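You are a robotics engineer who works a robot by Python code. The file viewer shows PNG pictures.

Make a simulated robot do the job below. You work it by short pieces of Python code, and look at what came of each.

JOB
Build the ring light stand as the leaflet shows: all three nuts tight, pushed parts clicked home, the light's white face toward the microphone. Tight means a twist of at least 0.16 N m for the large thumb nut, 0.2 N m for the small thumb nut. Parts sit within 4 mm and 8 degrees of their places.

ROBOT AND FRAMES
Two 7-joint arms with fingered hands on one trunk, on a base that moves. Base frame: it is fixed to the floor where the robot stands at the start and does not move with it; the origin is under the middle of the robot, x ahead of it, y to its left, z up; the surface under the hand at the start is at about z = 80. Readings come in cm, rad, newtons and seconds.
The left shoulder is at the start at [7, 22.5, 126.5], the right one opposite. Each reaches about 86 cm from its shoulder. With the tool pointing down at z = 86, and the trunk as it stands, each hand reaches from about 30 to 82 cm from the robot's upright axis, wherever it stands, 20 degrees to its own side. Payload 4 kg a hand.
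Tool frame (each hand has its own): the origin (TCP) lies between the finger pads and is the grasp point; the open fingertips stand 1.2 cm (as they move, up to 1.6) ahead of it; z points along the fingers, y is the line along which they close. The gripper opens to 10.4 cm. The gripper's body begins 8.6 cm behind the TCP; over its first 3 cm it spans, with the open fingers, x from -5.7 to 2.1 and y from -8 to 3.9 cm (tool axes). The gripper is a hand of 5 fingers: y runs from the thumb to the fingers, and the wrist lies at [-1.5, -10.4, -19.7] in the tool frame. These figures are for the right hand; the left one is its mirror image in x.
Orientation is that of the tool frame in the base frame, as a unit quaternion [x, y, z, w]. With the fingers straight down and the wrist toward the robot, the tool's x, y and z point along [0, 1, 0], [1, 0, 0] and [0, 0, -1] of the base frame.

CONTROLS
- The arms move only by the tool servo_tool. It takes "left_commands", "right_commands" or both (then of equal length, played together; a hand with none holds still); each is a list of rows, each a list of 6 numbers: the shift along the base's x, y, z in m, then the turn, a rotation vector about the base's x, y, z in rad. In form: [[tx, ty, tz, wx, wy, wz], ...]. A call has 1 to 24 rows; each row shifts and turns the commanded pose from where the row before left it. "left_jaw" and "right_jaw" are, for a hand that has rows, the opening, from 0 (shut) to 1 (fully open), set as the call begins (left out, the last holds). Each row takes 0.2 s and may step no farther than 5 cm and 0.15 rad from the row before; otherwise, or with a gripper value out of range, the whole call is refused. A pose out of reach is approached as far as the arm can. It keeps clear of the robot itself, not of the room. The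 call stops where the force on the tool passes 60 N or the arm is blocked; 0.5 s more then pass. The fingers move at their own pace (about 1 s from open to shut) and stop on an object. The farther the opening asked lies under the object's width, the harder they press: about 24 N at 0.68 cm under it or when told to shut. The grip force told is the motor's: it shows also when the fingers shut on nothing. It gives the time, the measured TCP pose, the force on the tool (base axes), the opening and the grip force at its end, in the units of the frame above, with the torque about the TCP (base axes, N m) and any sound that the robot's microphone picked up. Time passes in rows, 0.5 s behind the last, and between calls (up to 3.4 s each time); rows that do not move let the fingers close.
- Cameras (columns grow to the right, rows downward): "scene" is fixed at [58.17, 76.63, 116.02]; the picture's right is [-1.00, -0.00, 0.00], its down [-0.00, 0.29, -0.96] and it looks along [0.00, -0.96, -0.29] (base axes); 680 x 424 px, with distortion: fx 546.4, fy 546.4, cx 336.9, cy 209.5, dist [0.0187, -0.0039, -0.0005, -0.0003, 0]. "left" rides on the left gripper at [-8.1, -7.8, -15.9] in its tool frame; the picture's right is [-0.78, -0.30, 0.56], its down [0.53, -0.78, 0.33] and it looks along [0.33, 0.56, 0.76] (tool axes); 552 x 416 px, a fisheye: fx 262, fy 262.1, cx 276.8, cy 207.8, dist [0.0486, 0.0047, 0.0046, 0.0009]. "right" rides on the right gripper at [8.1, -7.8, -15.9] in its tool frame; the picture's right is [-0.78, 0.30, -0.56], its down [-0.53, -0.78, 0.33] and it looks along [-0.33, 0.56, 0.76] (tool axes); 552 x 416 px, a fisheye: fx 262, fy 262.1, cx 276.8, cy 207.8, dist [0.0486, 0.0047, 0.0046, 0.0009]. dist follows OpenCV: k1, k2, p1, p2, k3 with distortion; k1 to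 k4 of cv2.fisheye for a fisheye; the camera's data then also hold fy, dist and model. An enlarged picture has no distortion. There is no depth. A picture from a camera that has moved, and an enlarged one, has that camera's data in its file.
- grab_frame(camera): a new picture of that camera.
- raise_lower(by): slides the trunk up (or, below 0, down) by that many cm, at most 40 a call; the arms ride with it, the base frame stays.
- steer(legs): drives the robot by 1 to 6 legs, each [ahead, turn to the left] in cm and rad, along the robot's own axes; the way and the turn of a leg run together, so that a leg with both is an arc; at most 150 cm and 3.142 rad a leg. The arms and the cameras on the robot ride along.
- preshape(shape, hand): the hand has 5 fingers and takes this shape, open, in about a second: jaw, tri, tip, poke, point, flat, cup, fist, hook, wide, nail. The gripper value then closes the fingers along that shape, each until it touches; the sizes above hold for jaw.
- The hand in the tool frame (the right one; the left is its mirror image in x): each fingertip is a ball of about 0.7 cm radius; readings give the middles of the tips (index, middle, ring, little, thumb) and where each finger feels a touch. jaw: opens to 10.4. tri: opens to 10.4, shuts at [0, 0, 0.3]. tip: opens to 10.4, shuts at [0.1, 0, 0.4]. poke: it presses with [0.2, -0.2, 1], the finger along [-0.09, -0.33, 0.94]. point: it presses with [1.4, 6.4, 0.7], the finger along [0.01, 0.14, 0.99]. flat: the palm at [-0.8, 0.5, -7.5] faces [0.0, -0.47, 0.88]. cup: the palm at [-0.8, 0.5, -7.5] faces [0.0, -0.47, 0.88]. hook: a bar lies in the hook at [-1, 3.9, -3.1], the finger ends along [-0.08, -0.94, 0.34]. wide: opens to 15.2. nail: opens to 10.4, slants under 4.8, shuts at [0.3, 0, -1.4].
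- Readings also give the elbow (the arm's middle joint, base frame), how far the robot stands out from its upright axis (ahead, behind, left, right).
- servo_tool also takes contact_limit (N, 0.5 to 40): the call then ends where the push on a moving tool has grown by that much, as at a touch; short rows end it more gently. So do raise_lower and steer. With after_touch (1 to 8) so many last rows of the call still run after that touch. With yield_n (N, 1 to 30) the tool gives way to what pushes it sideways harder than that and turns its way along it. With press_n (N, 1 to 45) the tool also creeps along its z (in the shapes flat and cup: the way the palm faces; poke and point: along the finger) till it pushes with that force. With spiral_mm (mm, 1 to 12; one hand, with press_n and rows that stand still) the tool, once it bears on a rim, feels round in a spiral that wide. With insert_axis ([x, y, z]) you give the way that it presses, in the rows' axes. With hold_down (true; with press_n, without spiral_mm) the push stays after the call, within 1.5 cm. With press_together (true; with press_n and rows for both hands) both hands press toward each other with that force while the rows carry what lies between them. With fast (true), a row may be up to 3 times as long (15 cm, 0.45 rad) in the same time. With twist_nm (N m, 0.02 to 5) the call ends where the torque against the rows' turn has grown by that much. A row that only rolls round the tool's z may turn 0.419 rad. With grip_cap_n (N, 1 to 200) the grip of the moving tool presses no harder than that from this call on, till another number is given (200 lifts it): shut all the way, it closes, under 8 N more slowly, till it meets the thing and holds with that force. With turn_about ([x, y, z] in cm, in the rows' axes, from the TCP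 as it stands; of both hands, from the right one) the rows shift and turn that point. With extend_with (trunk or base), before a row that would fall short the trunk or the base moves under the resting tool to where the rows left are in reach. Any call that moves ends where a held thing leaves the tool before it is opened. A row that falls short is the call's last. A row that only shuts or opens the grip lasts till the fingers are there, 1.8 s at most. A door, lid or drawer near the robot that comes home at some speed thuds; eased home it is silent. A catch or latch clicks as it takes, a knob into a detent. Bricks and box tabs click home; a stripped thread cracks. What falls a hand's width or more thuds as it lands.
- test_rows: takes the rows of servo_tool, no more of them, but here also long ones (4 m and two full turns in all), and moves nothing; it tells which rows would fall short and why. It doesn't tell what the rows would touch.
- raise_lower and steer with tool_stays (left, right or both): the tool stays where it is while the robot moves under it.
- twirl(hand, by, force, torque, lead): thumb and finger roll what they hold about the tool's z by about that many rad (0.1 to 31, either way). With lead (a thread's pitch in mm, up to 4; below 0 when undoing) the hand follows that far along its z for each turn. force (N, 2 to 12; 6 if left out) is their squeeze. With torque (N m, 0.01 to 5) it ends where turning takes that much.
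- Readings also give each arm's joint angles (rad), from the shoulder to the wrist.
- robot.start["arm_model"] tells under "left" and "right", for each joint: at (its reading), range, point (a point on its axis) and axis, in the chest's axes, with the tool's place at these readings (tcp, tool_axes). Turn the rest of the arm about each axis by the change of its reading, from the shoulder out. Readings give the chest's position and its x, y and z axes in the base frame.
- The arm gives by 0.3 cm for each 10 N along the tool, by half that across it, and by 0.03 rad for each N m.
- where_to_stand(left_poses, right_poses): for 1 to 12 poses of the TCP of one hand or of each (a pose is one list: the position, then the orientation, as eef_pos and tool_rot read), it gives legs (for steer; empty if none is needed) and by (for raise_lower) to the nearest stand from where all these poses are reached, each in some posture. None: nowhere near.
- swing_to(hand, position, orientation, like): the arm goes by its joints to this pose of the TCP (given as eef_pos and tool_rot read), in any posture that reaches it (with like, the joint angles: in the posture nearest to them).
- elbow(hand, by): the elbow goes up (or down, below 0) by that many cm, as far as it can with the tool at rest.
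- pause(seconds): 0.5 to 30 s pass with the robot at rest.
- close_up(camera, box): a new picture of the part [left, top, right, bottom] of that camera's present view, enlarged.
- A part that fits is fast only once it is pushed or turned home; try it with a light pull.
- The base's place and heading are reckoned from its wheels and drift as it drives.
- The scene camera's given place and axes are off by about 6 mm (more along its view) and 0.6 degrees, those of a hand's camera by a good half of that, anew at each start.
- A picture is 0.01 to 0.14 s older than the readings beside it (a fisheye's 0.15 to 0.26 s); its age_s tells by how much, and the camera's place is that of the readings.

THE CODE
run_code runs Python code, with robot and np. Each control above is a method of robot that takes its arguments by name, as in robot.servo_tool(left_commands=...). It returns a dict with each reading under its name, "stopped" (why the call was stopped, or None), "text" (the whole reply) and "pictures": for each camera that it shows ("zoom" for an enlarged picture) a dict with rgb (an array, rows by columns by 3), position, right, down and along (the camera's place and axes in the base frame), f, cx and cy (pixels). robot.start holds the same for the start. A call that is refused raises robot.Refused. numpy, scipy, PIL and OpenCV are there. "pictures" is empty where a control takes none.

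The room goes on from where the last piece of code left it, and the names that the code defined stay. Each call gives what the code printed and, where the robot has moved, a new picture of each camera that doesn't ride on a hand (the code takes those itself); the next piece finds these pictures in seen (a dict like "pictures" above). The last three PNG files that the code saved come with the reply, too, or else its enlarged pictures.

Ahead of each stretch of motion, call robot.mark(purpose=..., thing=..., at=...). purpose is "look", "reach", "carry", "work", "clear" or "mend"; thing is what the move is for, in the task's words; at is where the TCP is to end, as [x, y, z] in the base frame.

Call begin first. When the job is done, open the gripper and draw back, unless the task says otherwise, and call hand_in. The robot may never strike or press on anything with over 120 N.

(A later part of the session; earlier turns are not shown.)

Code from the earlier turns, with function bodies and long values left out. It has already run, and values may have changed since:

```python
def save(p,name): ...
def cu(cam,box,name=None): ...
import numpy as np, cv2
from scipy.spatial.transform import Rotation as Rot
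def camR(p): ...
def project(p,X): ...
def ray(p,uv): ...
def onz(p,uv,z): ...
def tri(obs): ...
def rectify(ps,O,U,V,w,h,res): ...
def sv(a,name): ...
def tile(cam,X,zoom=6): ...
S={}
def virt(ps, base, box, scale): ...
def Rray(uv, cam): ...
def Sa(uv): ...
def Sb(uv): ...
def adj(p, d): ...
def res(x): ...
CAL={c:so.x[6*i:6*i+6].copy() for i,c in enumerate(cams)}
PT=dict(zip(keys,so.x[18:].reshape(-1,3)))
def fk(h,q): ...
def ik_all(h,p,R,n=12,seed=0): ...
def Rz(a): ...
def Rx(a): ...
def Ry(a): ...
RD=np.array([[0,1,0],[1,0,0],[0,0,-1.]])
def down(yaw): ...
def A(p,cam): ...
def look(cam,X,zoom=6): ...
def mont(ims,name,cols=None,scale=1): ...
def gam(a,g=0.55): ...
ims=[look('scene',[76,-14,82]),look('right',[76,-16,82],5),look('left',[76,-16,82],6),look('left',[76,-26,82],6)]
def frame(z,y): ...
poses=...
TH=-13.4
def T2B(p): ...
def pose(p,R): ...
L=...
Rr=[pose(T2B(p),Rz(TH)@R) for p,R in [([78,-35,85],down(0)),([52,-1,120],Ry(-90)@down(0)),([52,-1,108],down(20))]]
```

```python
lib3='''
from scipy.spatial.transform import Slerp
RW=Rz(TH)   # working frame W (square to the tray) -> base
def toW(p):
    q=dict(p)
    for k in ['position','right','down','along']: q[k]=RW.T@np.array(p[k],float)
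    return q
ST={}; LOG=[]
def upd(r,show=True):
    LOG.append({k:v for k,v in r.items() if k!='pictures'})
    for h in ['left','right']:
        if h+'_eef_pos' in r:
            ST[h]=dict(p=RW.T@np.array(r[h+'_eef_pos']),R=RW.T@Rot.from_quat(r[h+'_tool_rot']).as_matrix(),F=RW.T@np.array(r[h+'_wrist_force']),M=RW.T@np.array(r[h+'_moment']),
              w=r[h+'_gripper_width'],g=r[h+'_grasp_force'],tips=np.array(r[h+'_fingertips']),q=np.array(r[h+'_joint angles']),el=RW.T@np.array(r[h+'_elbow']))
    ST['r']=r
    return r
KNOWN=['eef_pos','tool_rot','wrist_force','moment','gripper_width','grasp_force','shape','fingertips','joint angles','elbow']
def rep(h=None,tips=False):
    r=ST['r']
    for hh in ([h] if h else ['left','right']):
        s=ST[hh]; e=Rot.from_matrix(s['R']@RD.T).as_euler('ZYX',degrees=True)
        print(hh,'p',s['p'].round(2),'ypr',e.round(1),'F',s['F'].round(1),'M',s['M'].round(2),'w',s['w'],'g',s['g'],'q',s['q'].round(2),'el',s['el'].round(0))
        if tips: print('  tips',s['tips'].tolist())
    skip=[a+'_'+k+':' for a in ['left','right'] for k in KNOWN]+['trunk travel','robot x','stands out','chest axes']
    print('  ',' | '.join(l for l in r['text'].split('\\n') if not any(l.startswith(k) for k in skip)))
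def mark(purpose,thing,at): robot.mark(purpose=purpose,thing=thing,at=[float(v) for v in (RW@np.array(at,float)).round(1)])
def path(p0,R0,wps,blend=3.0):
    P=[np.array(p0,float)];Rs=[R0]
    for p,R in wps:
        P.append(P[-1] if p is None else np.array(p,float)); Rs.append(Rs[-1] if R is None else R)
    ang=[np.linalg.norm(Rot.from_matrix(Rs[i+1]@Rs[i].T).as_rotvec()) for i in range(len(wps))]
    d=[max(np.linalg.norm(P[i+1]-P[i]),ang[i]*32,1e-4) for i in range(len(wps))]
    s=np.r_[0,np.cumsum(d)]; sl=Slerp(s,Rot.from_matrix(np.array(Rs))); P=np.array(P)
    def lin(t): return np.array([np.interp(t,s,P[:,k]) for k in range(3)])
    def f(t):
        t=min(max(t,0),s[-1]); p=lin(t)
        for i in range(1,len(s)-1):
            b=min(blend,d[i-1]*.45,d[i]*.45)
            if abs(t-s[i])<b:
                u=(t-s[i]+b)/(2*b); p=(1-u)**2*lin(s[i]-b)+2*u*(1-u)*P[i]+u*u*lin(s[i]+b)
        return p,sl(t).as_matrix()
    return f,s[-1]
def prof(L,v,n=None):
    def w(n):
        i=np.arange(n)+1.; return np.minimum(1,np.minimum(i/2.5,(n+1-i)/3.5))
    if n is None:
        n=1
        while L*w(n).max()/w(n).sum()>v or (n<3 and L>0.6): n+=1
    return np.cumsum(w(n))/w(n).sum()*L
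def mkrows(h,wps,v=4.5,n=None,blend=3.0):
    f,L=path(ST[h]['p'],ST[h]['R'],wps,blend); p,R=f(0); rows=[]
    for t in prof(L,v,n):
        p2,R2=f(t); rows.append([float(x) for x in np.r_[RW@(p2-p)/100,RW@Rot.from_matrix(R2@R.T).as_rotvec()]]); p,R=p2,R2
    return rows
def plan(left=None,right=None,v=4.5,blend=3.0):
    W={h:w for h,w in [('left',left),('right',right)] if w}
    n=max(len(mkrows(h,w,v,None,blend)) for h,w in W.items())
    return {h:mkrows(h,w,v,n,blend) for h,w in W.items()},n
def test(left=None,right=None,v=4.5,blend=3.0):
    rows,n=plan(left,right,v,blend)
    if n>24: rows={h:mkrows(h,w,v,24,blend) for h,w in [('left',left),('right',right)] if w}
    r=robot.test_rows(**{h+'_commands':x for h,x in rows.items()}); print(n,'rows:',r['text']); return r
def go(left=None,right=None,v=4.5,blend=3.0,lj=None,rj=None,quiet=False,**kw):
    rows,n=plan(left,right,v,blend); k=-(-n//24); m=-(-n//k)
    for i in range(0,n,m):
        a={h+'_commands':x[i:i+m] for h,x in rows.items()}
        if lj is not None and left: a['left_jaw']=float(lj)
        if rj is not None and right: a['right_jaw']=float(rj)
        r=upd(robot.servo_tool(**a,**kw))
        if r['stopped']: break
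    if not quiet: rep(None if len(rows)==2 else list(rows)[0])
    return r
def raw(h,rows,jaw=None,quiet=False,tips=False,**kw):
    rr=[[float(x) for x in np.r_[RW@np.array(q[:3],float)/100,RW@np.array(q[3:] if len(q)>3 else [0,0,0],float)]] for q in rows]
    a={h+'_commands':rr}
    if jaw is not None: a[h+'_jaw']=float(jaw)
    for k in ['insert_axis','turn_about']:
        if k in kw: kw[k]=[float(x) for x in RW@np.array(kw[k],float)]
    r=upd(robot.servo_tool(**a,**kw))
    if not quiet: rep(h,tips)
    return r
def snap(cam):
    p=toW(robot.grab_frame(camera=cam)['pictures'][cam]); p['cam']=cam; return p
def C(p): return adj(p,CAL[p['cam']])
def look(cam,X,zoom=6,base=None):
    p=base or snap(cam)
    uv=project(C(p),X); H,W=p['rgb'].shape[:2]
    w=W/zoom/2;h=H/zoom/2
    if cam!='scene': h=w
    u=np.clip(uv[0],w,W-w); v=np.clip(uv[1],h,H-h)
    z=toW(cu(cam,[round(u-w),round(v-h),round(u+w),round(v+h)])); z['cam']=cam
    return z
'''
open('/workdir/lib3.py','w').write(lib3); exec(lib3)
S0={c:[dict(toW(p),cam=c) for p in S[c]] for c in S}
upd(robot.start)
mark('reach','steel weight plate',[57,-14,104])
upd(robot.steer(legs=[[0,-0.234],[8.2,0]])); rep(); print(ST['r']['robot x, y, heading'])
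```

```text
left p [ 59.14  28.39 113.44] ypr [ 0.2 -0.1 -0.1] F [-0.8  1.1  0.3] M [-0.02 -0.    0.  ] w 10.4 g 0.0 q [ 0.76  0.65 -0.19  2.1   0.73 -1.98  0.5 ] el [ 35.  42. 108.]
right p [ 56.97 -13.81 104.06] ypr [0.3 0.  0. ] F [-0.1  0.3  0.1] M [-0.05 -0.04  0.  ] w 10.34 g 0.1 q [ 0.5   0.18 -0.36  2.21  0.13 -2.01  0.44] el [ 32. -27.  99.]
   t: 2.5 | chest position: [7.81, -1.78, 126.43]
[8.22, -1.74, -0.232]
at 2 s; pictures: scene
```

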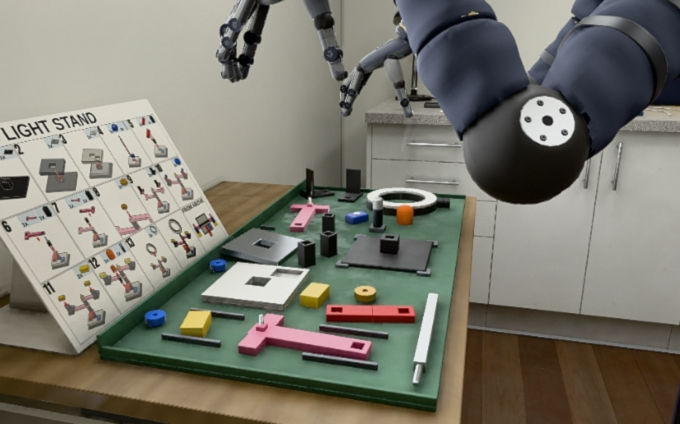

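```python
lib4='''
from scipy.optimize import least_squares
from scipy.ndimage import gaussian_filter1d
def rect(cx,cy,w,d,z):
    c=[(cx-w/2,cy-d/2,z),(cx+w/2,cy-d/2,z),(cx+w/2,cy+d/2,z),(cx-w/2,cy+d/2,z)]
    return [(c[i],c[(i+1)%4]) for i in range(4)]
def boxe(cx,cy,w,d,z0,z1,bottom=True,top=True,vert=True):
    e=rect(cx,cy,w,d,z1) if top else []
    if bottom: e+=rect(cx,cy,w,d,z0)
    if vert: e+=[((cx+a*w/2,cy+b*d/2,z0),(cx+a*w/2,cy+b*d/2,z1)) for a in (-1,1) for b in (-1,1)]
    return e
def circ(cx,cy,r,z,n=24,ph=0):
    a=ph+np.arange(n+1)*2*np.pi/n; c=[(cx+r*np.cos(t),cy+r*np.sin(t),z) for t in a]
    return [(c[i],c[i+1]) for i in range(n)]
def prism(pts,z0,z1):
    n=len(pts); e=[]
    for i in range(n):
        a,b=pts[i],pts[(i+1)%n]; e+=[((*a,z1),(*b,z1)),((*a,z0),(*b,z0)),((*a,z0),(*a,z1))]
    return e
def inb(X,b,m):
    if b[0]=='c': return (np.hypot(X[...,0]-b[1],X[...,1]-b[2])<b[3]+m)&(X[...,2]>b[4]-m)&(X[...,2]<b[5]+m)
    return (abs(X[...,0]-b[0])<b[2]/2+m)&(abs(X[...,1]-b[1])<b[3]/2+m)&(X[...,2]>b[4]-m)&(X[...,2]<b[5]+m)
MOD={}; DIM={}; PART={}
def geom(kind,D=None):
    g=MOD[kind](D or DIM[kind]); return np.array(g[0],float),g[1],g[2],(g[3] if len(g)>3 else [])
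def put(name,kind,p,yaw=0,R=None): PART[name]=dict(kind=kind,p=np.array(p,float),R=Rz(yaw) if R is None else R)
def ypr(R): return Rot.from_matrix(R).as_euler('ZYX',degrees=True)
def alledges(g,camL):
    E=g[0]
    if g[3]:
        ex=[]
        for (cx,cy,r,z0,z1) in g[3]:
            v=camL[:2]-[cx,cy]; L=np.linalg.norm(v); a=np.arctan2(v[1],v[0]); b=np.arccos(min(r/L,1))
            for s in (-1,1): ex.append([(cx+r*np.cos(a+s*b),cy+r*np.sin(a+s*b),z0),(cx+r*np.cos(a+s*b),cy+r*np.sin(a+s*b),z1)])
        E=np.concatenate([E.reshape(-1,2,3),np.array(ex)])
    return E
def hidden(Xw,cam,names):
    o=np.array(cam['position']); d=o-Xw; d/=np.linalg.norm(d,axis=1,keepdims=True)
    s=np.r_[np.arange(.08,3,.07),np.arange(3,16,.2)]; Q=Xw[:,None]+d[:,None]*s[None,:,None]; hid=np.zeros(len(Xw),bool)
    for n in names:
        pt=PART[n]; g=geom(pt['kind'])
        if np.linalg.norm(Xw-pt['p'],axis=1).min()>30: continue
        L=(Q-pt['p'])@pt['R']; ins=np.zeros(L.shape[:2],bool)
        for b in g[1]: ins|=inb(L,b,-.012)
        if not ins.any(): continue
        for b in g[2]: ins&=~inb(L,b,.012)
        hid|=ins.any(1)
    return hid
def pieces(cam,name,piece=30,occ=None):
    pt=PART[name]; g=geom(pt['kind']); E=alledges(g,(np.array(cam['position'])-pt['p'])@pt['R'])@pt['R'].T+pt['p']; H,W=cam['rgb'].shape[:2]
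    uv=project(cam,E); out=[]
    front=(((E-cam['position'])@cam['along'])>2).all(1)
    for i in range(len(E)):
        if not front[i]: continue
        L=np.linalg.norm(uv[i,1]-uv[i,0])
        if L<4 or L>6000: continue
        m=min(3/L,.2); n=max(1,int(round(L/piece))); ts=np.linspace(m,1-m,n+1)
        out+=[(i,ts[k],ts[k+1]) for k in range(n)]
    if not out: return []
    I=np.array([o[0] for o in out]); T_=np.array([[o[1],(o[1]+o[2])/2,o[2]] for o in out])
    X=E[I,0][:,None]+T_[...,None]*(E[I,1]-E[I,0])[:,None]; U=project(cam,X)
    ok=((U>6)&(U<np.array([W-7,H-7]))).all((1,2))
    if not ok.any(): return []
    I,T_,X,U=I[ok],T_[ok],X[ok],U[ok]
    hid=hidden(X.reshape(-1,3),cam,occ if occ is not None else list(PART)).reshape(-1,3).any(1)
    return [(I[k],T_[k,1],U[k]) for k in range(len(I)) if not hid[k]]
def detect(cam,name,wcm,piece=30,thr=3.0,occ=None):
    if 'g' not in cam: cam['g']=(255*(cam['rgb']/255.)**0.8).astype(np.float32)
    sc=cam['f']/np.linalg.norm(PART[name]['p']-cam['position']); w=max(2.0,wcm*sc); obs=[]
    for i,t,U in pieces(cam,name,piece,occ):
        d=U[2]-U[0]; L=np.linalg.norm(d); d/=L; nrm=np.array([-d[1],d[0]])
        if cam.get('mask') is not None and cam['mask'][int(U[1,1]),int(U[1,0])]: continue
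        s=np.arange(-np.ceil(w)-4,np.ceil(w)+4.01,.5); a=np.linspace(-L/2,L/2,max(3,int(L)))
        G=(U[1]+s[:,None,None]*nrm+a[None,:,None]*d).astype(np.float32)
        pr=cv2.remap(cam['g'],G[...,0],G[...,1],cv2.INTER_LINEAR,borderMode=cv2.BORDER_REPLICATE).mean(1)
        gr=np.linalg.norm(gaussian_filter1d(pr,1.6,axis=0,order=1),axis=1)*2
        pk=[k for k in range(2,len(s)-2) if gr[k]>=gr[k-1] and gr[k]>gr[k+1] and abs(s[k])<=w and gr[k]>thr]
        if not pk: continue
        k=max(pk,key=lambda k:gr[k]**.7*np.exp(-(s[k]/w)**2))
        off=s[k]+.5*.5*(gr[k-1]-gr[k+1])/(gr[k-1]-2*gr[k]+gr[k+1])
        obs.append((i,t,*(U[1]+off*nrm),min(1,np.sqrt(L/piece))*min(1,np.sqrt(gr[k]/10))))
    return np.array(obs).reshape(-1,5)
def eres(cam,g,p,R,ob):
    E=alledges(g,(np.array(cam['position'])-p)@R)[ob[:,0].astype(int)]@R.T+p; d=E[:,1]-E[:,0]; X=E[:,0]+ob[:,1:2]*d
    u=project(cam,np.stack([X,X+d*.02],1)); t=u[:,1]-u[:,0]; t/=np.linalg.norm(t,axis=1,keepdims=True)+1e-12
    e=ob[:,2:4]-u[:,0]; return (t[:,0]*e[:,1]-t[:,1]*e[:,0])*ob[:,4]
def overlay(cam,names,scale=1,g=1,occ=None,col=(255,0,255)):
    im=cam['rgb'] if g==1 else gam(cam['rgb'],g)
    im=cv2.resize(im,None,fx=scale,fy=scale,interpolation=cv2.INTER_CUBIC)
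    for n in names:
        for i,t,U in pieces(cam,n,9,occ):
            q=((U+.5)*scale-.5)*16; a=q[1]+(q[0]-q[1])*.5; b=q[1]+(q[2]-q[1])*.5
            cv2.line(im,tuple(int(v) for v in a),tuple(int(v) for v in b),col,1,cv2.LINE_AA,4)
    return im
def fit(name,pics,free='xyzw',dims=(),ws=(.4,.2,.1,.06),prior=(.5,3),occ=None,thr=3.0,verbose=True,piece=24):
    pt=PART[name]; cams=[C(p) for p in pics]; D=DIM[pt['kind']]; p0=pt['p'].copy(); R0=pt['R'].copy(); d0={k:D[k] for k in dims}
    ix=['xyzuvw'.index(c) for c in free]; sg=np.array([prior[0]]*3+[np.radians(prior[1])]*3)[ix]
    x=np.zeros(len(ix)+len(dims))
    def un(x):
        v=np.zeros(6); v[ix]=x[:len(ix)]; return p0+v[:3],Rot.from_rotvec(v[3:]).as_matrix()@R0,dict(D,**{k:d0[k]+x[len(ix)+j] for j,k in enumerate(dims)})
    for w in ws:
        ob=[detect(c,name,w,piece,thr,occ) for c in cams]
        def f(x):
            p,R,Dn=un(x); g=geom(pt['kind'],Dn)
            return np.concatenate([eres(c,g,p,R,o)/max(.7,w*c['f']/np.linalg.norm(p0-c['position'])/5) for c,o in zip(cams,ob) if len(o)]+[x[:len(ix)]/sg,x[len(ix):]/.3])
        s=least_squares(f,x,loss='cauchy',x_scale=np.r_[sg,[.3]*len(dims)]); x=s.x
        pt['p'],pt['R'],Dn=un(x); D.update(Dn)
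    g=geom(pt['kind'])
    if verbose:
        sd=np.sqrt(np.diag(np.linalg.pinv(s.jac.T@s.jac)))
        print(name,pt['p'].round(3),'ypr',ypr(pt['R']).round(2),{k:round(float(D[k]),3) for k in dims},'n',[len(o) for o in ob],'med',[round(float(np.median(abs(eres(c,g,pt['p'],pt['R'],o)))),2) if len(o) else None for c,o in zip(cams,ob)],'sd',sd.round(3))
'''
open('/workdir/lib4.py','w').write(lib4); exec(lib4)
def survey(cam,xs,ys,zoom=6,sep=40,z=81):
    b=snap(cam); H,W=b['rgb'].shape[:2]; got=[];out=[]
    for x in xs:
        for y in ys:
            uv=project(C(b),[x,y,z])
            if 10<uv[0]<W-10 and 10<uv[1]<H-10 and all(np.abs(uv-g).max()>sep for g in got):
                got.append(uv); out.append(look(cam,[x,y,z],zoom,b))
    return out
S1={c:survey(c,np.arange(42,84,4),np.arange(-42,42,4)) for c in ['left','right']}
print({c:len(S1[c]) for c in S1})
for cam in ['right','left']:
    sv(rectify([C(p) for p in S1[cam]],[86,45,81],[0,-1,0],[-1,0,0],90,50,18),cam+'_top.png')
```

```text
{'left': 27, 'right': 37}
at 2 s; pictures: right_top.png, left_top.png
```

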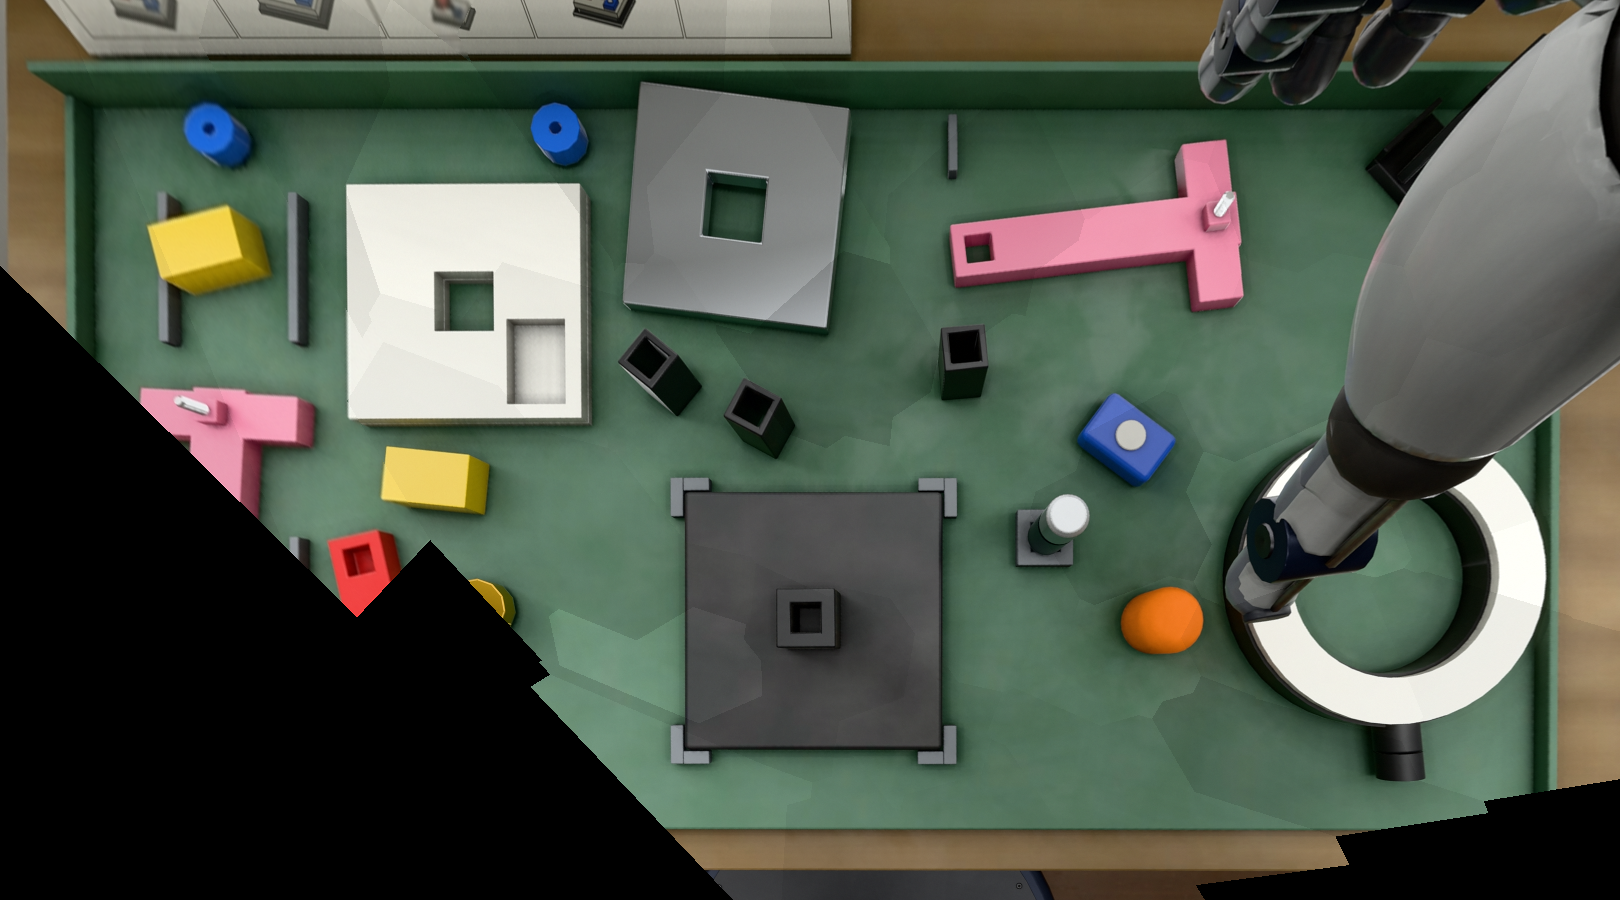

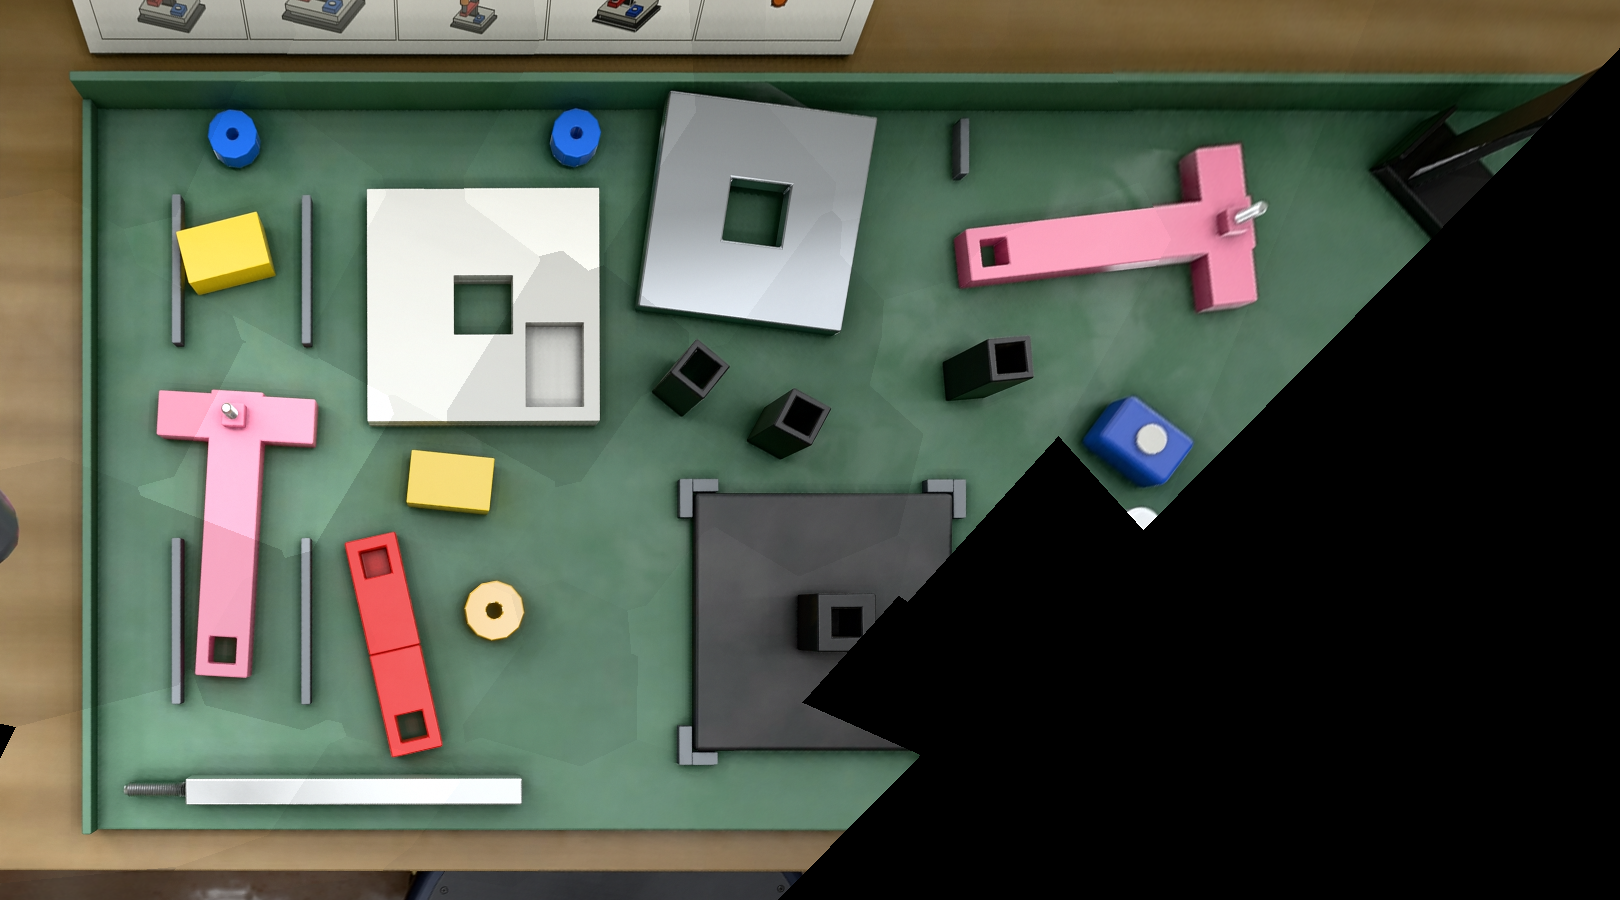

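```python
lib5='''
def m_white(D): return (boxe(0,0,D['a'],D['a'],0,D['t'])+boxe(0,0,D['h'],D['h'],0,D['t'])+boxe(D['px'],D['py'],D['pl'],D['pw'],D['pz'],D['t']),[(0,0,D['a'],D['a'],0,D['t'])],[(0,0,D['h'],D['h'],-1,9),(D['px'],D['py'],D['pl'],D['pw'],D['pz'],9)])
def m_steel(D): return (boxe(0,0,D['a'],D['a'],0,D['t'])+boxe(0,0,D['h'],D['h'],0,D['t']),[(0,0,D['a'],D['a'],0,D['t'])],[(0,0,D['h'],D['h'],-1,9)])
def m_base(D): return (boxe(0,0,D['a'],D['a'],0,D['t'],vert=False)+boxe(0,0,D['b'],D['b'],D['t'],D['H'])+rect(0,0,D['h'],D['h'],D['H']),[(0,0,D['a'],D['a'],0,D['t']),(0,0,D['b'],D['b'],0,D['H'])],[(0,0,D['h'],D['h'],1,9)])
def m_red(D):
    c=(D['x1']+D['x0'])/2;l=D['x1']-D['x0']
    return (boxe(c,0,l,D['w'],0,D['t'])+boxe(0,0,D['h'],D['h'],0,D['t'])+rect(D['sx'],0,D['s'],D['s'],D['t']),[(c,0,l,D['w'],0,D['t'])],[(0,0,D['h'],D['h'],-1,9),(D['sx'],0,D['s'],D['s'],.3,9)])
def m_pink(D):
    w=D['w']/2;a=D['sx']-D['tw']/2;b=D['sx']+D['tw']/2;L=D['tl']/2;x0=D['x0'];x1=D['x1'];t=D['t']
    pts=[(x0,-w),(a,-w),(a,-L),(b,-L),(b,-w),(x1,-w),(x1,w),(b,w),(b,L),(a,L),(a,w),(x0,w)]
    return (prism(pts,0,t)+boxe(0,0,D['h'],D['h'],0,t)+boxe(D['sx'],0,D['k'],D['k'],t,D['kz']),[((x0+x1)/2,0,x1-x0,2*w,0,t),(D['sx'],0,D['tw'],2*L,0,t),(D['sx'],0,D['k'],D['k'],0,D['kz']),('c',D['sx'],0,D['r'],0,D['sz'])],[(0,0,D['h'],D['h'],-1,9)],[(D['sx'],0,D['r'],D['kz'],D['sz']-.15)])
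def m_spacer(D): return (boxe(0,0,D['a'],D['a'],0,D['t'])+rect(0,0,D['h'],D['h'],D['t'])+rect(0,0,D['h'],D['h'],0),[(0,0,D['a'],D['a'],0,D['t'])],[(0,0,D['h'],D['h'],-1,9)])
def m_pole(D): return (boxe(0,0,D['a'],D['a'],0,D['t']),[(0,0,D['a'],D['a'],0,D['t']),('c',0,0,D['r'],0,D['sz'])],[],[(0,0,D['r'],D['t'],D['sz']-.2)])
def m_box(D): return (boxe(0,0,D['a'],D['b'],0,D['t']),[(0,0,D['a'],D['b'],0,D['t'])],[])
def m_nut(D):
    pts=[(D['r']*np.cos(k*np.pi/6),D['r']*np.sin(k*np.pi/6)) for k in range(12)]; e=prism(pts,D['z0'],D['t'])
    return ([x for i,x in enumerate(e) if i%3!=2]+circ(0,0,D['h'],D['t'],8),[('c',0,0,D['r']*.97,D['z0'],D['t'])],[('c',0,0,D['h'],-1,9)],[(0,0,D['r']*.985,D['z0'],D['t'])])
MOD.update(white=m_white,steel=m_steel,base=m_base,red=m_red,pink=m_pink,spacer=m_spacer,pole=m_pole,yellow=m_box,remote=m_box,nutL=m_nut,nutS=m_nut)
'''
open('/workdir/lib5.py','w').write(lib5); exec(lib5)
DIM.update(white=dict(a=12.6,t=1.4,h=3.15,px=-3.3,py=-3.85,pl=4.45,pw=3.15,pz=.5),steel=dict(a=11,t=1.0,h=3.15),base=dict(a=14,t=.8,b=3.0,H=3.5,h=1.5),
 red=dict(x0=-1.4,x1=10.4,w=2.8,t=1.2,h=1.5,sx=9,s=1.55),pink=dict(x0=-1.4,x1=14.2,w=2.8,t=1.2,h=1.5,sx=12.8,tw=2.6,tl=8.6,k=1.2,kz=1.9,r=.3,sz=3.3),
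 spacer=dict(a=2.1,t=4.3,h=1.5),pole=dict(a=1.4,t=18.3,r=.4,sz=21.6),yellow=dict(a=2.8,b=4.4,t=1.8),remote=dict(a=4.3,b=3.0,t=1.8),nutL=dict(r=1.6,z0=.4,t=1.5,h=.42),nutS=dict(r=1.3,z0=.4,t=1.5,h=.32))
PW={k:RW.T@v for k,v in PT.items()}
for k in PW: print(k,PW[k].round(2),end='; ')
Z=80.65
def mid(*k): return np.mean([PW[x] for x in k],0)
def xy(p,z=Z): return [p[0],p[1],z]
put('white','white',xy(mid('w_bl','w_br','w_fl','w_fr')),0)
put('steel','steel',mid('s_bl','s_br','s_fl','s_fr')+[.1,0,-1],R=Rz(-8)@Ry(-6))
put('base','base',xy(mid('b_bl','b_br','b_fl','b_fr')),0)
d=mid('r_bl','r_br')-mid('r_fl','r_fr'); d/=np.linalg.norm(d); put('red','red',xy(mid('r_fl','r_fr')+1.4*d),np.degrees(np.arctan2(d[1],d[0])))
d=PW['studL']-PW['pkL']; print(np.hypot(*d[:2])); put('pinkL','pink',xy(PW['pkL']),np.degrees(np.arctan2(d[1],d[0])))
put('pinkR','pink',xy(PW['pkR']),-83.5)
put('sp1','spacer',xy(PW['sp1']),-40);put('sp2','spacer',xy(PW['sp2']),-26);put('sp3','spacer',xy(PW['sp3']),4)
put('pole','pole',xy(mid('pole_b1','pole_b2'),Z+.7),R=Rx(-90))
d=PW['y1a']-PW['y1b']; a=np.degrees(np.arctan2(d[1],d[0]))-90; put('y1','yellow',xy(mid('y1a','y1b')-Rz(a)[:,0]*1.4),a)
d=PW['y2a']-PW['y2b']; a=np.degrees(np.arctan2(d[1],d[0]))-90; put('y2','yellow',xy(mid('y2a','y2b')-Rz(a)[:,0]*1.4),a)
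put('nutA','nutS',xy(PW['nutA']));put('nutB','nutS',xy(PW['nutB']));put('nutL','nutL',xy(PW['nutL']))
def best(pics,name,n=1,off=None):
    pt=PART[name]; g=geom(pt['kind']); X=pt['p']+pt['R']@(g[0].reshape(-1,3).mean(0) if off is None else off)
    def sc(p):
        c=C(p)
        if (X-c['position'])@c['along']<1: return 9
        H,W=p['rgb'].shape[:2]; return np.abs(project(c,X)/[W,H]-.5).max()
    return [p for p in sorted(pics,key=sc)[:n] if sc(p)<.6]
def views(name,sets,n=2): return sum([best(s,name,n) for s in sets],[])
for n in ['white','steel','base','red','pinkL','pinkR','sp1','sp2','sp3','pole','y1','y2']:
    k=PART[n]['kind']
    fit(n,views(n,S0.values()),'xyzuvw' if n=='steel' else 'xyzw',dims=[x for x in DIM[k] if x not in ('sz','r')],ws=(.4,.25,.15,.1,.07))
```

```text
w_bl [75.62 23.8  82.03]; w_br [75.56 11.3  82.05]; w_fr [63.14 11.26 81.98]; w_fl [63.12 23.87 81.95]; h_bl [70.9  19.2  82.04]; h_br [70.92 16.04 82.07]; h_fr [67.81 15.99 82.03]; h_fl [67.77 19.17 82.03]; s_bl [80.27  7.56 82.9 ]; s_br [78.74 -3.23 83.04]; s_fr [67.78 -1.78 81.95]; s_fl [69.4   9.02 81.74]; r_bl [56.53 25.18 81.88]; r_br [57.14 22.47 81.83]; r_fr [45.57 19.94 81.8 ]; r_fl [44.97 22.67 81.83]; nutA [78.61 31.06 82.16]; nutB [78.53 12.49 82.17]; nutL [52.84 17.15 82.15]; sp1 [65.02  6.8  84.98]; sp2 [62.5   1.57 84.92]; sp3 [65.36 -9.04 84.92]; pkR [ 71.93 -10.01  82.1 ]; pkL [50.83 31.91 81.84]; studL [63.43 31.02 83.91]; boss [52.05 -0.86 84.19]; b_bl [59.06  5.99 81.44]; b_br [59.23 -7.95 81.5 ]; b_fr [45.04 -7.97 81.41]; b_fl [45.01  6.03 81.63]; pole_tip [43.2  37.35 81.32]; pole_b1 [43.7  15.82 82.05]; pole_b2 [42.42 15.8  82.09]; y1a [73.19 33.99 82.49]; y1b [74.25 29.7  82.5 ]; y2a [61.44 21.48 82.43]; y2b [60.99 17.02 82.45]; holeH [ 67.13 -32.89  81.66]; 12.636889667513257
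white [69.355 17.584 80.777] ypr [-0.37  0.    0.  ] {'a': 12.575, 't': 1.252, 'h': 3.209, 'px': -3.268, 'py': -3.866, 'pl': 4.589, 'pw': 3.156, 'pz': 0.472} n [99, 54, 107, 48, 98, 68] med [0.33, 0.82, 0.26, 0.21, 0.42, 0.24] sd [0.004 0.004 0.005 0.001 0.006 0.006 0.01  0.009 0.007 0.016 0.011 0.009]
steel [74.112  2.89  81.363] ypr [-7.92 -6.02 -0.03] {'a': 11.129, 't': 1.046, 'h': 3.214} n [74, 72, 48, 75, 66] med [0.5, 0.39, 0.16, 0.39, 0.36] sd [0.005 0.004 0.008 0.001 0.001 0.001 0.009 0.01  0.012]
base [51.985 -0.883 80.701] ypr [-0.82  0.    0.  ] {'a': 14.07, 't': 0.761, 'b': 2.955, 'H': 3.482, 'h': 1.57} n [77, 45, 85, 68, 12] med [0.34, 0.32, 0.48, 0.39, 0.6] sd [0.004 0.004 0.007 0.001 0.008 0.008 0.008 0.009 0.012]
red [46.563 21.659 80.708] ypr [11.88  0.    0.  ] {'x0': -1.383, 'x1': 10.524, 'w': 2.782, 't': 1.165, 'h': 1.542, 'sx': 9.117, 's': 1.565} n [60, 40, 59, 73, 68, 50] med [0.23, 0.45, 0.41, 0.44, 0.46, 0.63] sd [0.008 0.005 0.005 0.001 0.01  0.012 0.007 0.006 0.013 0.014 0.016]
pinkL [50.794 31.887 80.775] ypr [-3.82  0.    0.  ] {'x0': -1.41, 'x1': 14.107, 'w': 2.854, 't': 1.039, 'h': 1.479, 'sx': 12.671, 'tw': 2.435, 'tl': 8.494, 'k': 1.147, 'kz': 1.719} n [59, 85, 92, 94, 67, 81] med [0.28, 0.41, 0.14, 0.15, 0.42, 0.37] sd [0.006 0.003 0.004 0.    0.008 0.013 0.005 0.005 0.01  0.007 0.009 0.016 0.015 0.014]
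pinkR [ 71.974 -10.161  80.834] ypr [-83.35   0.     0.  ] {'x0': -1.412, 'x1': 14.357, 'w': 2.805, 't': 1.122, 'h': 1.481, 'sx': 12.823, 'tw': 2.625, 'tl': 8.453, 'k': 1.185, 'kz': 1.811} n [49, 19, 46, 8, 36, 36] med [0.45, 0.44, 0.44, 0.8, 0.2, 0.18] sd [0.012 0.016 0.017 0.001 0.02  0.103 0.016 0.015 0.023 0.041 0.066 0.051 0.04  0.033]
sp1 [65.01   6.714 80.773] ypr [-38.47   0.     0.  ] {'a': 2.162, 't': 4.019, 'h': 1.564} n [38, 0, 25, 19, 22, 30] med [0.51, None, 0.57, 0.42, 0.29, 0.3] sd [0.007 0.007 0.015 0.005 0.01  0.016 0.023]
sp2 [62.509  1.521 80.773] ypr [-28.26   0.     0.  ] {'a': 2.165, 't': 4.029, 'h': 1.541} n [25, 34, 34, 29, 13] med [0.79, 0.31, 0.37, 0.58, 0.35] sd [0.008 0.005 0.015 0.006 0.008 0.017 0.016]
sp3 [65.439 -9.128 80.656] ypr [5.04 0.   0.  ] {'a': 2.149, 't': 4.061, 'h': 1.55} n [12, 14, 35, 35, 18, 20] med [0.26, 0.25, 0.38, 0.42, 0.6, 0.52] sd [0.009 0.008 0.023 0.006 0.01  0.022 0.018]
pole [43.027 15.718 81.517] ypr [ -0.39   0.   -90.  ] {'a': 1.367, 't': 18.478} n [36, 42, 63, 65, 49, 34] med [0.43, 0.6, 0.27, 0.21, 0.35, 0.38] sd [0.004 0.017 0.024 0.    0.004 0.039]
y1 [72.374 31.522 80.765] ypr [13.92  0.    0.  ] {'a': 2.835, 'b': 4.463, 't': 1.73} n [24, 15, 24, 22, 24, 25] med [0.28, 0.56, 0.24, 0.23, 0.14, 0.13] sd [0.006 0.006 0.013 0.002 0.008 0.012 0.013]
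y2 [59.804 19.442 80.746] ypr [-6.27  0.    0.  ] {'a': 2.828, 'b': 4.433, 't': 1.764} n [34, 31, 13, 25, 22] med [0.41, 0.6, 0.39, 0.25, 0.31] sd [0.006 0.006 0.011 0.004 0.011 0.013 0.013]
at 2 s; pictures: none, as the robot has not moved
```

```python
lib6='''
SHOT={}; BOFF=np.zeros(3)
def C_(p,cal,sh,bo):
    q=adj(p,cal); R=camR(q); o=q['position']
    if sh is not None:
        R=R@Rot.from_rotvec(sh[3:]).as_matrix().T; o=o+sh[:3]
    if p.get('pre'):
        M=Rz(np.degrees(bo[2])); R=R@M.T; o=M@o+[bo[0],bo[1],0]
    q['position']=o; q['right'],q['down'],q['along']=R
    return q
def C(p): return C_(p,CAL[p['cam']],SHOT.get(p.get('shot')),BOFF)
FLOOR=[80.75]; BLK=[]   # blocks: (picture, instance name)
INST={}  # frozen instances for calibration: name -> dict(kind,p,R,flat)
def bundle(blocks,ws,flat,fixd=('sz','r'),verbose=True):
    names=sorted({n for p,n in blocks}); kinds=sorted({PART[n]['kind'] for n in names}); shots=sorted({p['shot'] for p,n in blocks if p['cam']!='scene'})
    ix={}; x0=[]; mu=[]; sg=[]
    def add(k,v,m,s): ix[k]=np.arange(len(x0),len(x0)+len(v)); x0.extend(v); mu.extend(m); sg.extend(s)
    for c in CAL: add(c,CAL[c],np.zeros(6),[.7,.7,1]+[.012]*3 if c=='scene' else [.22]*3+[.004]*3)
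    for s in shots: add(('s',s),SHOT.get(s,np.zeros(6)),np.zeros(6),[.03]*3+[.001]*3)
    add('bo',BOFF,np.zeros(3),[.5,.5,.01]); add('fl',FLOOR,FLOOR,[1])
    base={n:(PART[n]['p'].copy(),PART[n]['R'].copy()) for n in names}
    for n in names: add(('p',n),np.zeros(6),np.zeros(6),[1,1,1e-4,1e-5,1e-5,.1] if n in flat else [1,1,1,.1,.1,.1])
    dk={k:[d for d in DIM[k] if d not in fixd] for k in kinds}
    for k in kinds: v=[DIM[k][d] for d in dk[k]]; add(('d',k),v,v,[.2]*len(v))
    x=np.array(x0,float); mu=np.array(mu,float); sg=np.array(sg,float)
    def ppose(n,v,fl):
        p=base[n][0]+v[:3]
        if n in flat: p[2]=fl
        return p,Rot.from_rotvec(v[3:]).as_matrix()@base[n][1]
    def store():
        for c in CAL: CAL[c]=x[ix[c]].copy()
        for s in shots: SHOT[s]=x[ix[('s',s)]].copy()
        BOFF[:]=x[ix['bo']]; FLOOR[0]=x[ix['fl']][0]
        for n in names: PART[n]['p'],PART[n]['R']=ppose(n,x[ix[('p',n)]],FLOOR[0])
        for k in kinds: DIM[k].update(zip(dk[k],x[ix[('d',k)]]))
    store()
    for w in ws:
        ob=[detect(C(p),n,w,24,3.0,p.get('occ',[n])) for p,n in blocks]
        for it in range(2):
            H=np.diag(1/sg**2); b=(mu-x)/sg**2; allr=[]
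            for (p,n),o in zip(blocks,ob):
                if len(o)<3: continue
                k=PART[n]['kind']; cam0=C(p); g0=geom(k); pp,RR=PART[n]['p'],PART[n]['R']
                r0=eres(cam0,g0,pp,RR,o); J=[]; I=[]
                sh=SHOT.get(p.get('shot'))
                for j in range(6):
                    e=np.zeros(6); e[j]=1e-4 if j>2 else 1e-3
                    J.append((eres(C_(p,CAL[p['cam']]+e,sh,BOFF),g0,pp,RR,o)-r0)/e[j]); I.append(ix[p['cam']][j])
                    if sh is not None: J.append((eres(C_(p,CAL[p['cam']],sh+e,BOFF),g0,pp,RR,o)-r0)/e[j]); I.append(ix[('s',p['shot'])][j])
                    J.append((eres(cam0,g0,*ppose(n,x[ix[('p',n)]]+e,FLOOR[0]),o)-r0)/e[j]); I.append(ix[('p',n)][j])
                    if j<3 and p.get('pre'): J.append((eres(C_(p,CAL[p['cam']],sh,BOFF+e[:3]/10),g0,pp,RR,o)-r0)/e[j]*10); I.append(ix['bo'][j])
                if n in flat: J.append((eres(cam0,g0,pp+[0,0,1e-3],RR,o)-r0)/1e-3); I.append(ix['fl'][0])
                for j,d in enumerate(dk[k]): J.append((eres(cam0,geom(k,dict(DIM[k],**{d:DIM[k][d]+1e-3})),pp,RR,o)-r0)/1e-3); I.append(ix[('d',k)][j])
                J=np.array(J).T; s=max(.6,w*cam0['f']/np.linalg.norm(pp-cam0['position'])/5); wt=1/(1+(r0/s)**2)/s**2/4
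                H[np.ix_(I,I)]+=J.T@(J*wt[:,None]); b[I]-=J.T@(r0*wt); allr+=list(r0)
            x=x+np.linalg.solve(H,b); store()
        if verbose: print(w,'n',len(allr),'med',round(float(np.median(np.abs(allr))),3))
    sd=np.sqrt(np.diag(np.linalg.inv(H)))
    for c in CAL: print(c,CAL[c][:3].round(3),(CAL[c][3:]*1000).round(1),'sd',sd[ix[c]][:3].round(3),(sd[ix[c]][3:]*1000).round(1))
    print('boff',BOFF,'floor',FLOOR,sd[ix['fl']])
    for s in shots: print(s,SHOT[s][:3].round(3),(SHOT[s][3:]*1000).round(1))
def show(names=None):
    for n in names or PART: print(n,PART[n]['p'].round(2),ypr(PART[n]['R']).round(1))
'''
open('/workdir/lib6.py','w').write(lib6); exec(lib6)
for c in S0:
    for p in S0[c]:
        p['shot']=c+'0'
        if c!='scene': p['pre']=True
for c in S1:
    for p in S1[c]: p['shot']=c+'1'
NAMES=['white','steel','base','red','pinkL','pinkR','sp1','sp2','sp3','pole','y1','y2']
FLAT=set(NAMES)-{'steel','pole'}
occ0=list(NAMES)
for s in list(S0.values())+list(S1.values()):
    for p in s: p['occ']=occ0
DIM['pink'].update(x0=-1.41,x1=14.2,w=2.82,t=1.1,h=1.5,sx=12.75,tw=2.5,tl=8.48,k=1.16,kz=1.77)
BLK=[(p,n) for n in NAMES for p in views(n,list(S0.values())+list(S1.values()),2)]
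import time; t0=time.time()
bundle(BLK,[.45,.25,.15,.08,.06],FLAT); show(NAMES); print(time.time()-t0)
for k in DIM: print(k,{a:round(float(b),2) for a,b in DIM[k].items()})
```

```text
0.45 n 4396 med 0.607
0.25 n 4143 med 0.442
0.15 n 3987 med 0.359
0.08 n 3870 med 0.317
0.06 n 3854 med 0.312
scene [-0.107 -0.636 -1.283] [ -5.2 -12.1   0.4] sd [0.249 0.182 0.326] [0.2 2.5 0.8]
left [0.153 0.078 0.497] [ 1.  -2.4  7.1] sd [0.15  0.142 0.145] [1.7 1.3 2.1]
right [ 0.341  0.046 -0.304] [-0.3 -2.5 -5.8] sd [0.148 0.148 0.147] [1.7 1.3 2. ]
boff [-0.023  0.11   0.   ] floor [np.float64(80.86332557028238)] [0.214]
left0 [ 0.013 -0.003 -0.011] [0.2 0.3 0.5]
left1 [-0.009  0.007  0.002] [ 0.1 -0.2 -0.9]
right0 [-0.013  0.003 -0.005] [-0.2  1.  -0.2]
right1 [ 0.011 -0.01   0.012] [-0.1 -0.8  0.5]
white [69.24 17.68 80.86] [-0.3 -0.  -0. ]
steel [74.02  2.99 81.41] [-7.9 -5.9  0. ]
base [51.91 -0.85 80.86] [-0.5  0.   0. ]
red [46.44 21.75 80.86] [12.  0.  0.]
pinkL [50.66 32.   80.86] [-3.8 -0.   0. ]
pinkR [ 71.9  -10.07  80.86] [-83.8  -0.    0. ]
sp1 [64.89  6.79 80.86] [-41.   0.  -0.]
sp2 [62.41  1.61 80.86] [-29.   0.  -0.]
sp3 [65.28 -9.   80.86] [ 5.3  0.  -0. ]
pole [42.96 15.83 81.49] [ -0.3  -4.9 -89.2]
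y1 [72.25 31.64 80.86] [13.8 -0.  -0. ]
y2 [59.68 19.54 80.86] [-6.2  0.  -0. ]
34.68335437774658
white {'a': 12.58, 't': 1.24, 'h': 3.2, 'px': -3.25, 'py': -3.86, 'pl': 4.57, 'pw': 3.16, 'pz': 0.45}
steel {'a': 11.14, 't': 1.03, 'h': 3.19}
base {'a': 14.06, 't': 0.66, 'b': 2.94, 'H': 3.38, 'h': 1.61}
red {'x0': -1.4, 'x1': 10.51, 'w': 2.79, 't': 1.13, 'h': 1.55, 'sx': 9.12, 's': 1.56}
pink {'x0': -1.41, 'x1': 14.1, 'w': 2.84, 't': 1.09, 'h': 1.48, 'sx': 12.68, 'tw': 2.42, 'tl': 8.5, 'k': 1.16, 'kz': 1.77, 'r': 0.3, 'sz': 3.3}
spacer {'a': 2.16, 't': 4.0, 'h': 1.53}
pole {'a': 1.36, 't': 18.53, 'r': 0.4, 'sz': 21.6}
yellow {'a': 2.83, 'b': 4.46, 't': 1.74}
remote {'a': 4.3, 'b': 3.0, 't': 1.8}
nutL {'r': 1.6, 'z0': 0.4, 't': 1.5, 'h': 0.42}
nutS {'r': 1.3, 'z0': 0.4, 't': 1.5, 'h': 0.32}
at 2 s; pictures: none, as the robot has not moved
```

```python
st=PART['steel']; Rg=st['R']@down(90); cg=st['p']+st['R']@np.array([0,0,.5])
mark('reach','steel weight plate',cg)
upd(robot.raise_lower(by=-8)); 
upd(robot.preshape(shape='wide',hand='right')); rep('right',True)
test(right=[(cg-Rg[:,2]*7,Rg),(cg+Rg[:,2]*1.3,Rg)])
```

```text
right p [ 57.03 -13.76  95.91] ypr [0.3 0.  0. ] F [-0.1 -0.  -0.1] M [ 0.   -0.01 -0.04] w 15.09 g 0.1 q [ 0.5   0.18 -0.36  2.21  0.13 -2.01  0.44] el [ 33. -28.  91.]
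  tips [[0.58, 8.25, -1.46], [-1.11, 8.08, -1.23], [-2.81, 7.95, -1.23], [-4.53, 7.46, -3.34], [-0.11, -8.32, -1.39]]
   t: 4.9 | chest position: [7.77, -1.84, 118.46]
15 rows: every row is in reach
right fingertips at the last pose, as now bent (base frame): [[75.0, -6.4, 82.0], [76.6, -7.1, 82.0], [78.1, -7.9, 82.3], [79.3, -8.8, 84.6], [69.6, -22.0, 82.1]]
at 5 s; pictures: scene
```

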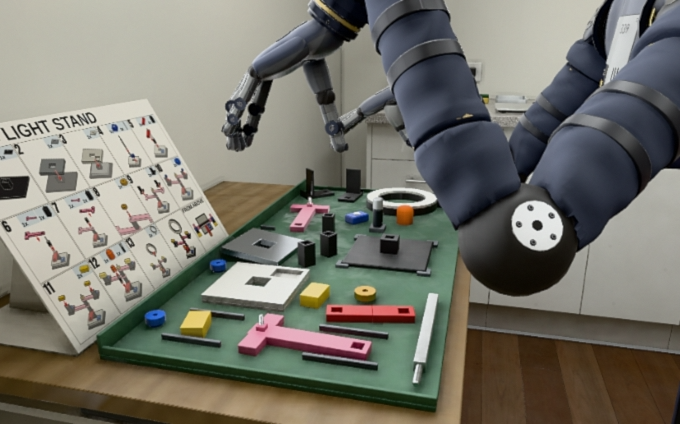

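```python
go(right=[(cg-Rg[:,2]*7,Rg)],rj=12.8/15.2); rep('right',True)
nshot=[2]
def shotset(cam,names=None,pts=(),zoom=6):
    b=snap(cam); nshot[0]+=1; out=[]; H,W=b['rgb'].shape[:2]; got=[]
    X=list(pts)
    for n in names or []:
        pt=PART[n]; X.append(pt['p']+pt['R']@geom(pt['kind'])[0].reshape(-1,3).mean(0))
    for x in X:
        uv=project(C(b),x)
        if 8<uv[0]<W-8 and 8<uv[1]<H-8 and all(np.abs(uv-g).max()>W/zoom/4 for g in got):
            got.append(uv); z=look(cam,x,zoom,b); z['shot']=cam+str(nshot[0]); out.append(z)
    b['shot']=cam+str(nshot[0])
    return b,out
b,S2=shotset('right',NAMES,zoom=4)
sv(b['rgb'],'a.png')
mont([overlay(C(p),NAMES) for p in S2],'b.png',3)
```

```text
right p [73.19  3.09 88.83] ypr [81.9  0.1 -5.8] F [ 0.7 -0.3 -0.5] M [-0.02  0.04 -0.02] w 12.88 g 0.1 q [ 1.04  0.03 -0.69  0.94  1.05 -1.32 -0.93] el [ 44. -22. 103.]
   t: 8.0 | right joints allow a turn about the tool's z of: [2.094, -0.349] | chest position: [7.77, -1.83, 118.47]
right p [73.19  3.09 88.83] ypr [81.9  0.1 -5.8] F [ 0.7 -0.3 -0.5] M [-0.02  0.04 -0.02] w 12.88 g 0.1 q [ 1.04  0.03 -0.69  0.94  1.05 -1.32 -0.93] el [ 44. -22. 103.]
  tips [[0.58, 7.02, -0.34], [-1.06, 7.16, -0.38], [-2.83, 7.26, -0.62], [-4.34, 6.82, -2.68], [-0.01, -7.15, -0.52]]
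   t: 8.0 | right joints allow a turn about the tool's z of: [2.094, -0.349] | chest position: [7.77, -1.83, 118.47]
at 8 s; pictures: scene, a.png, b.png
```

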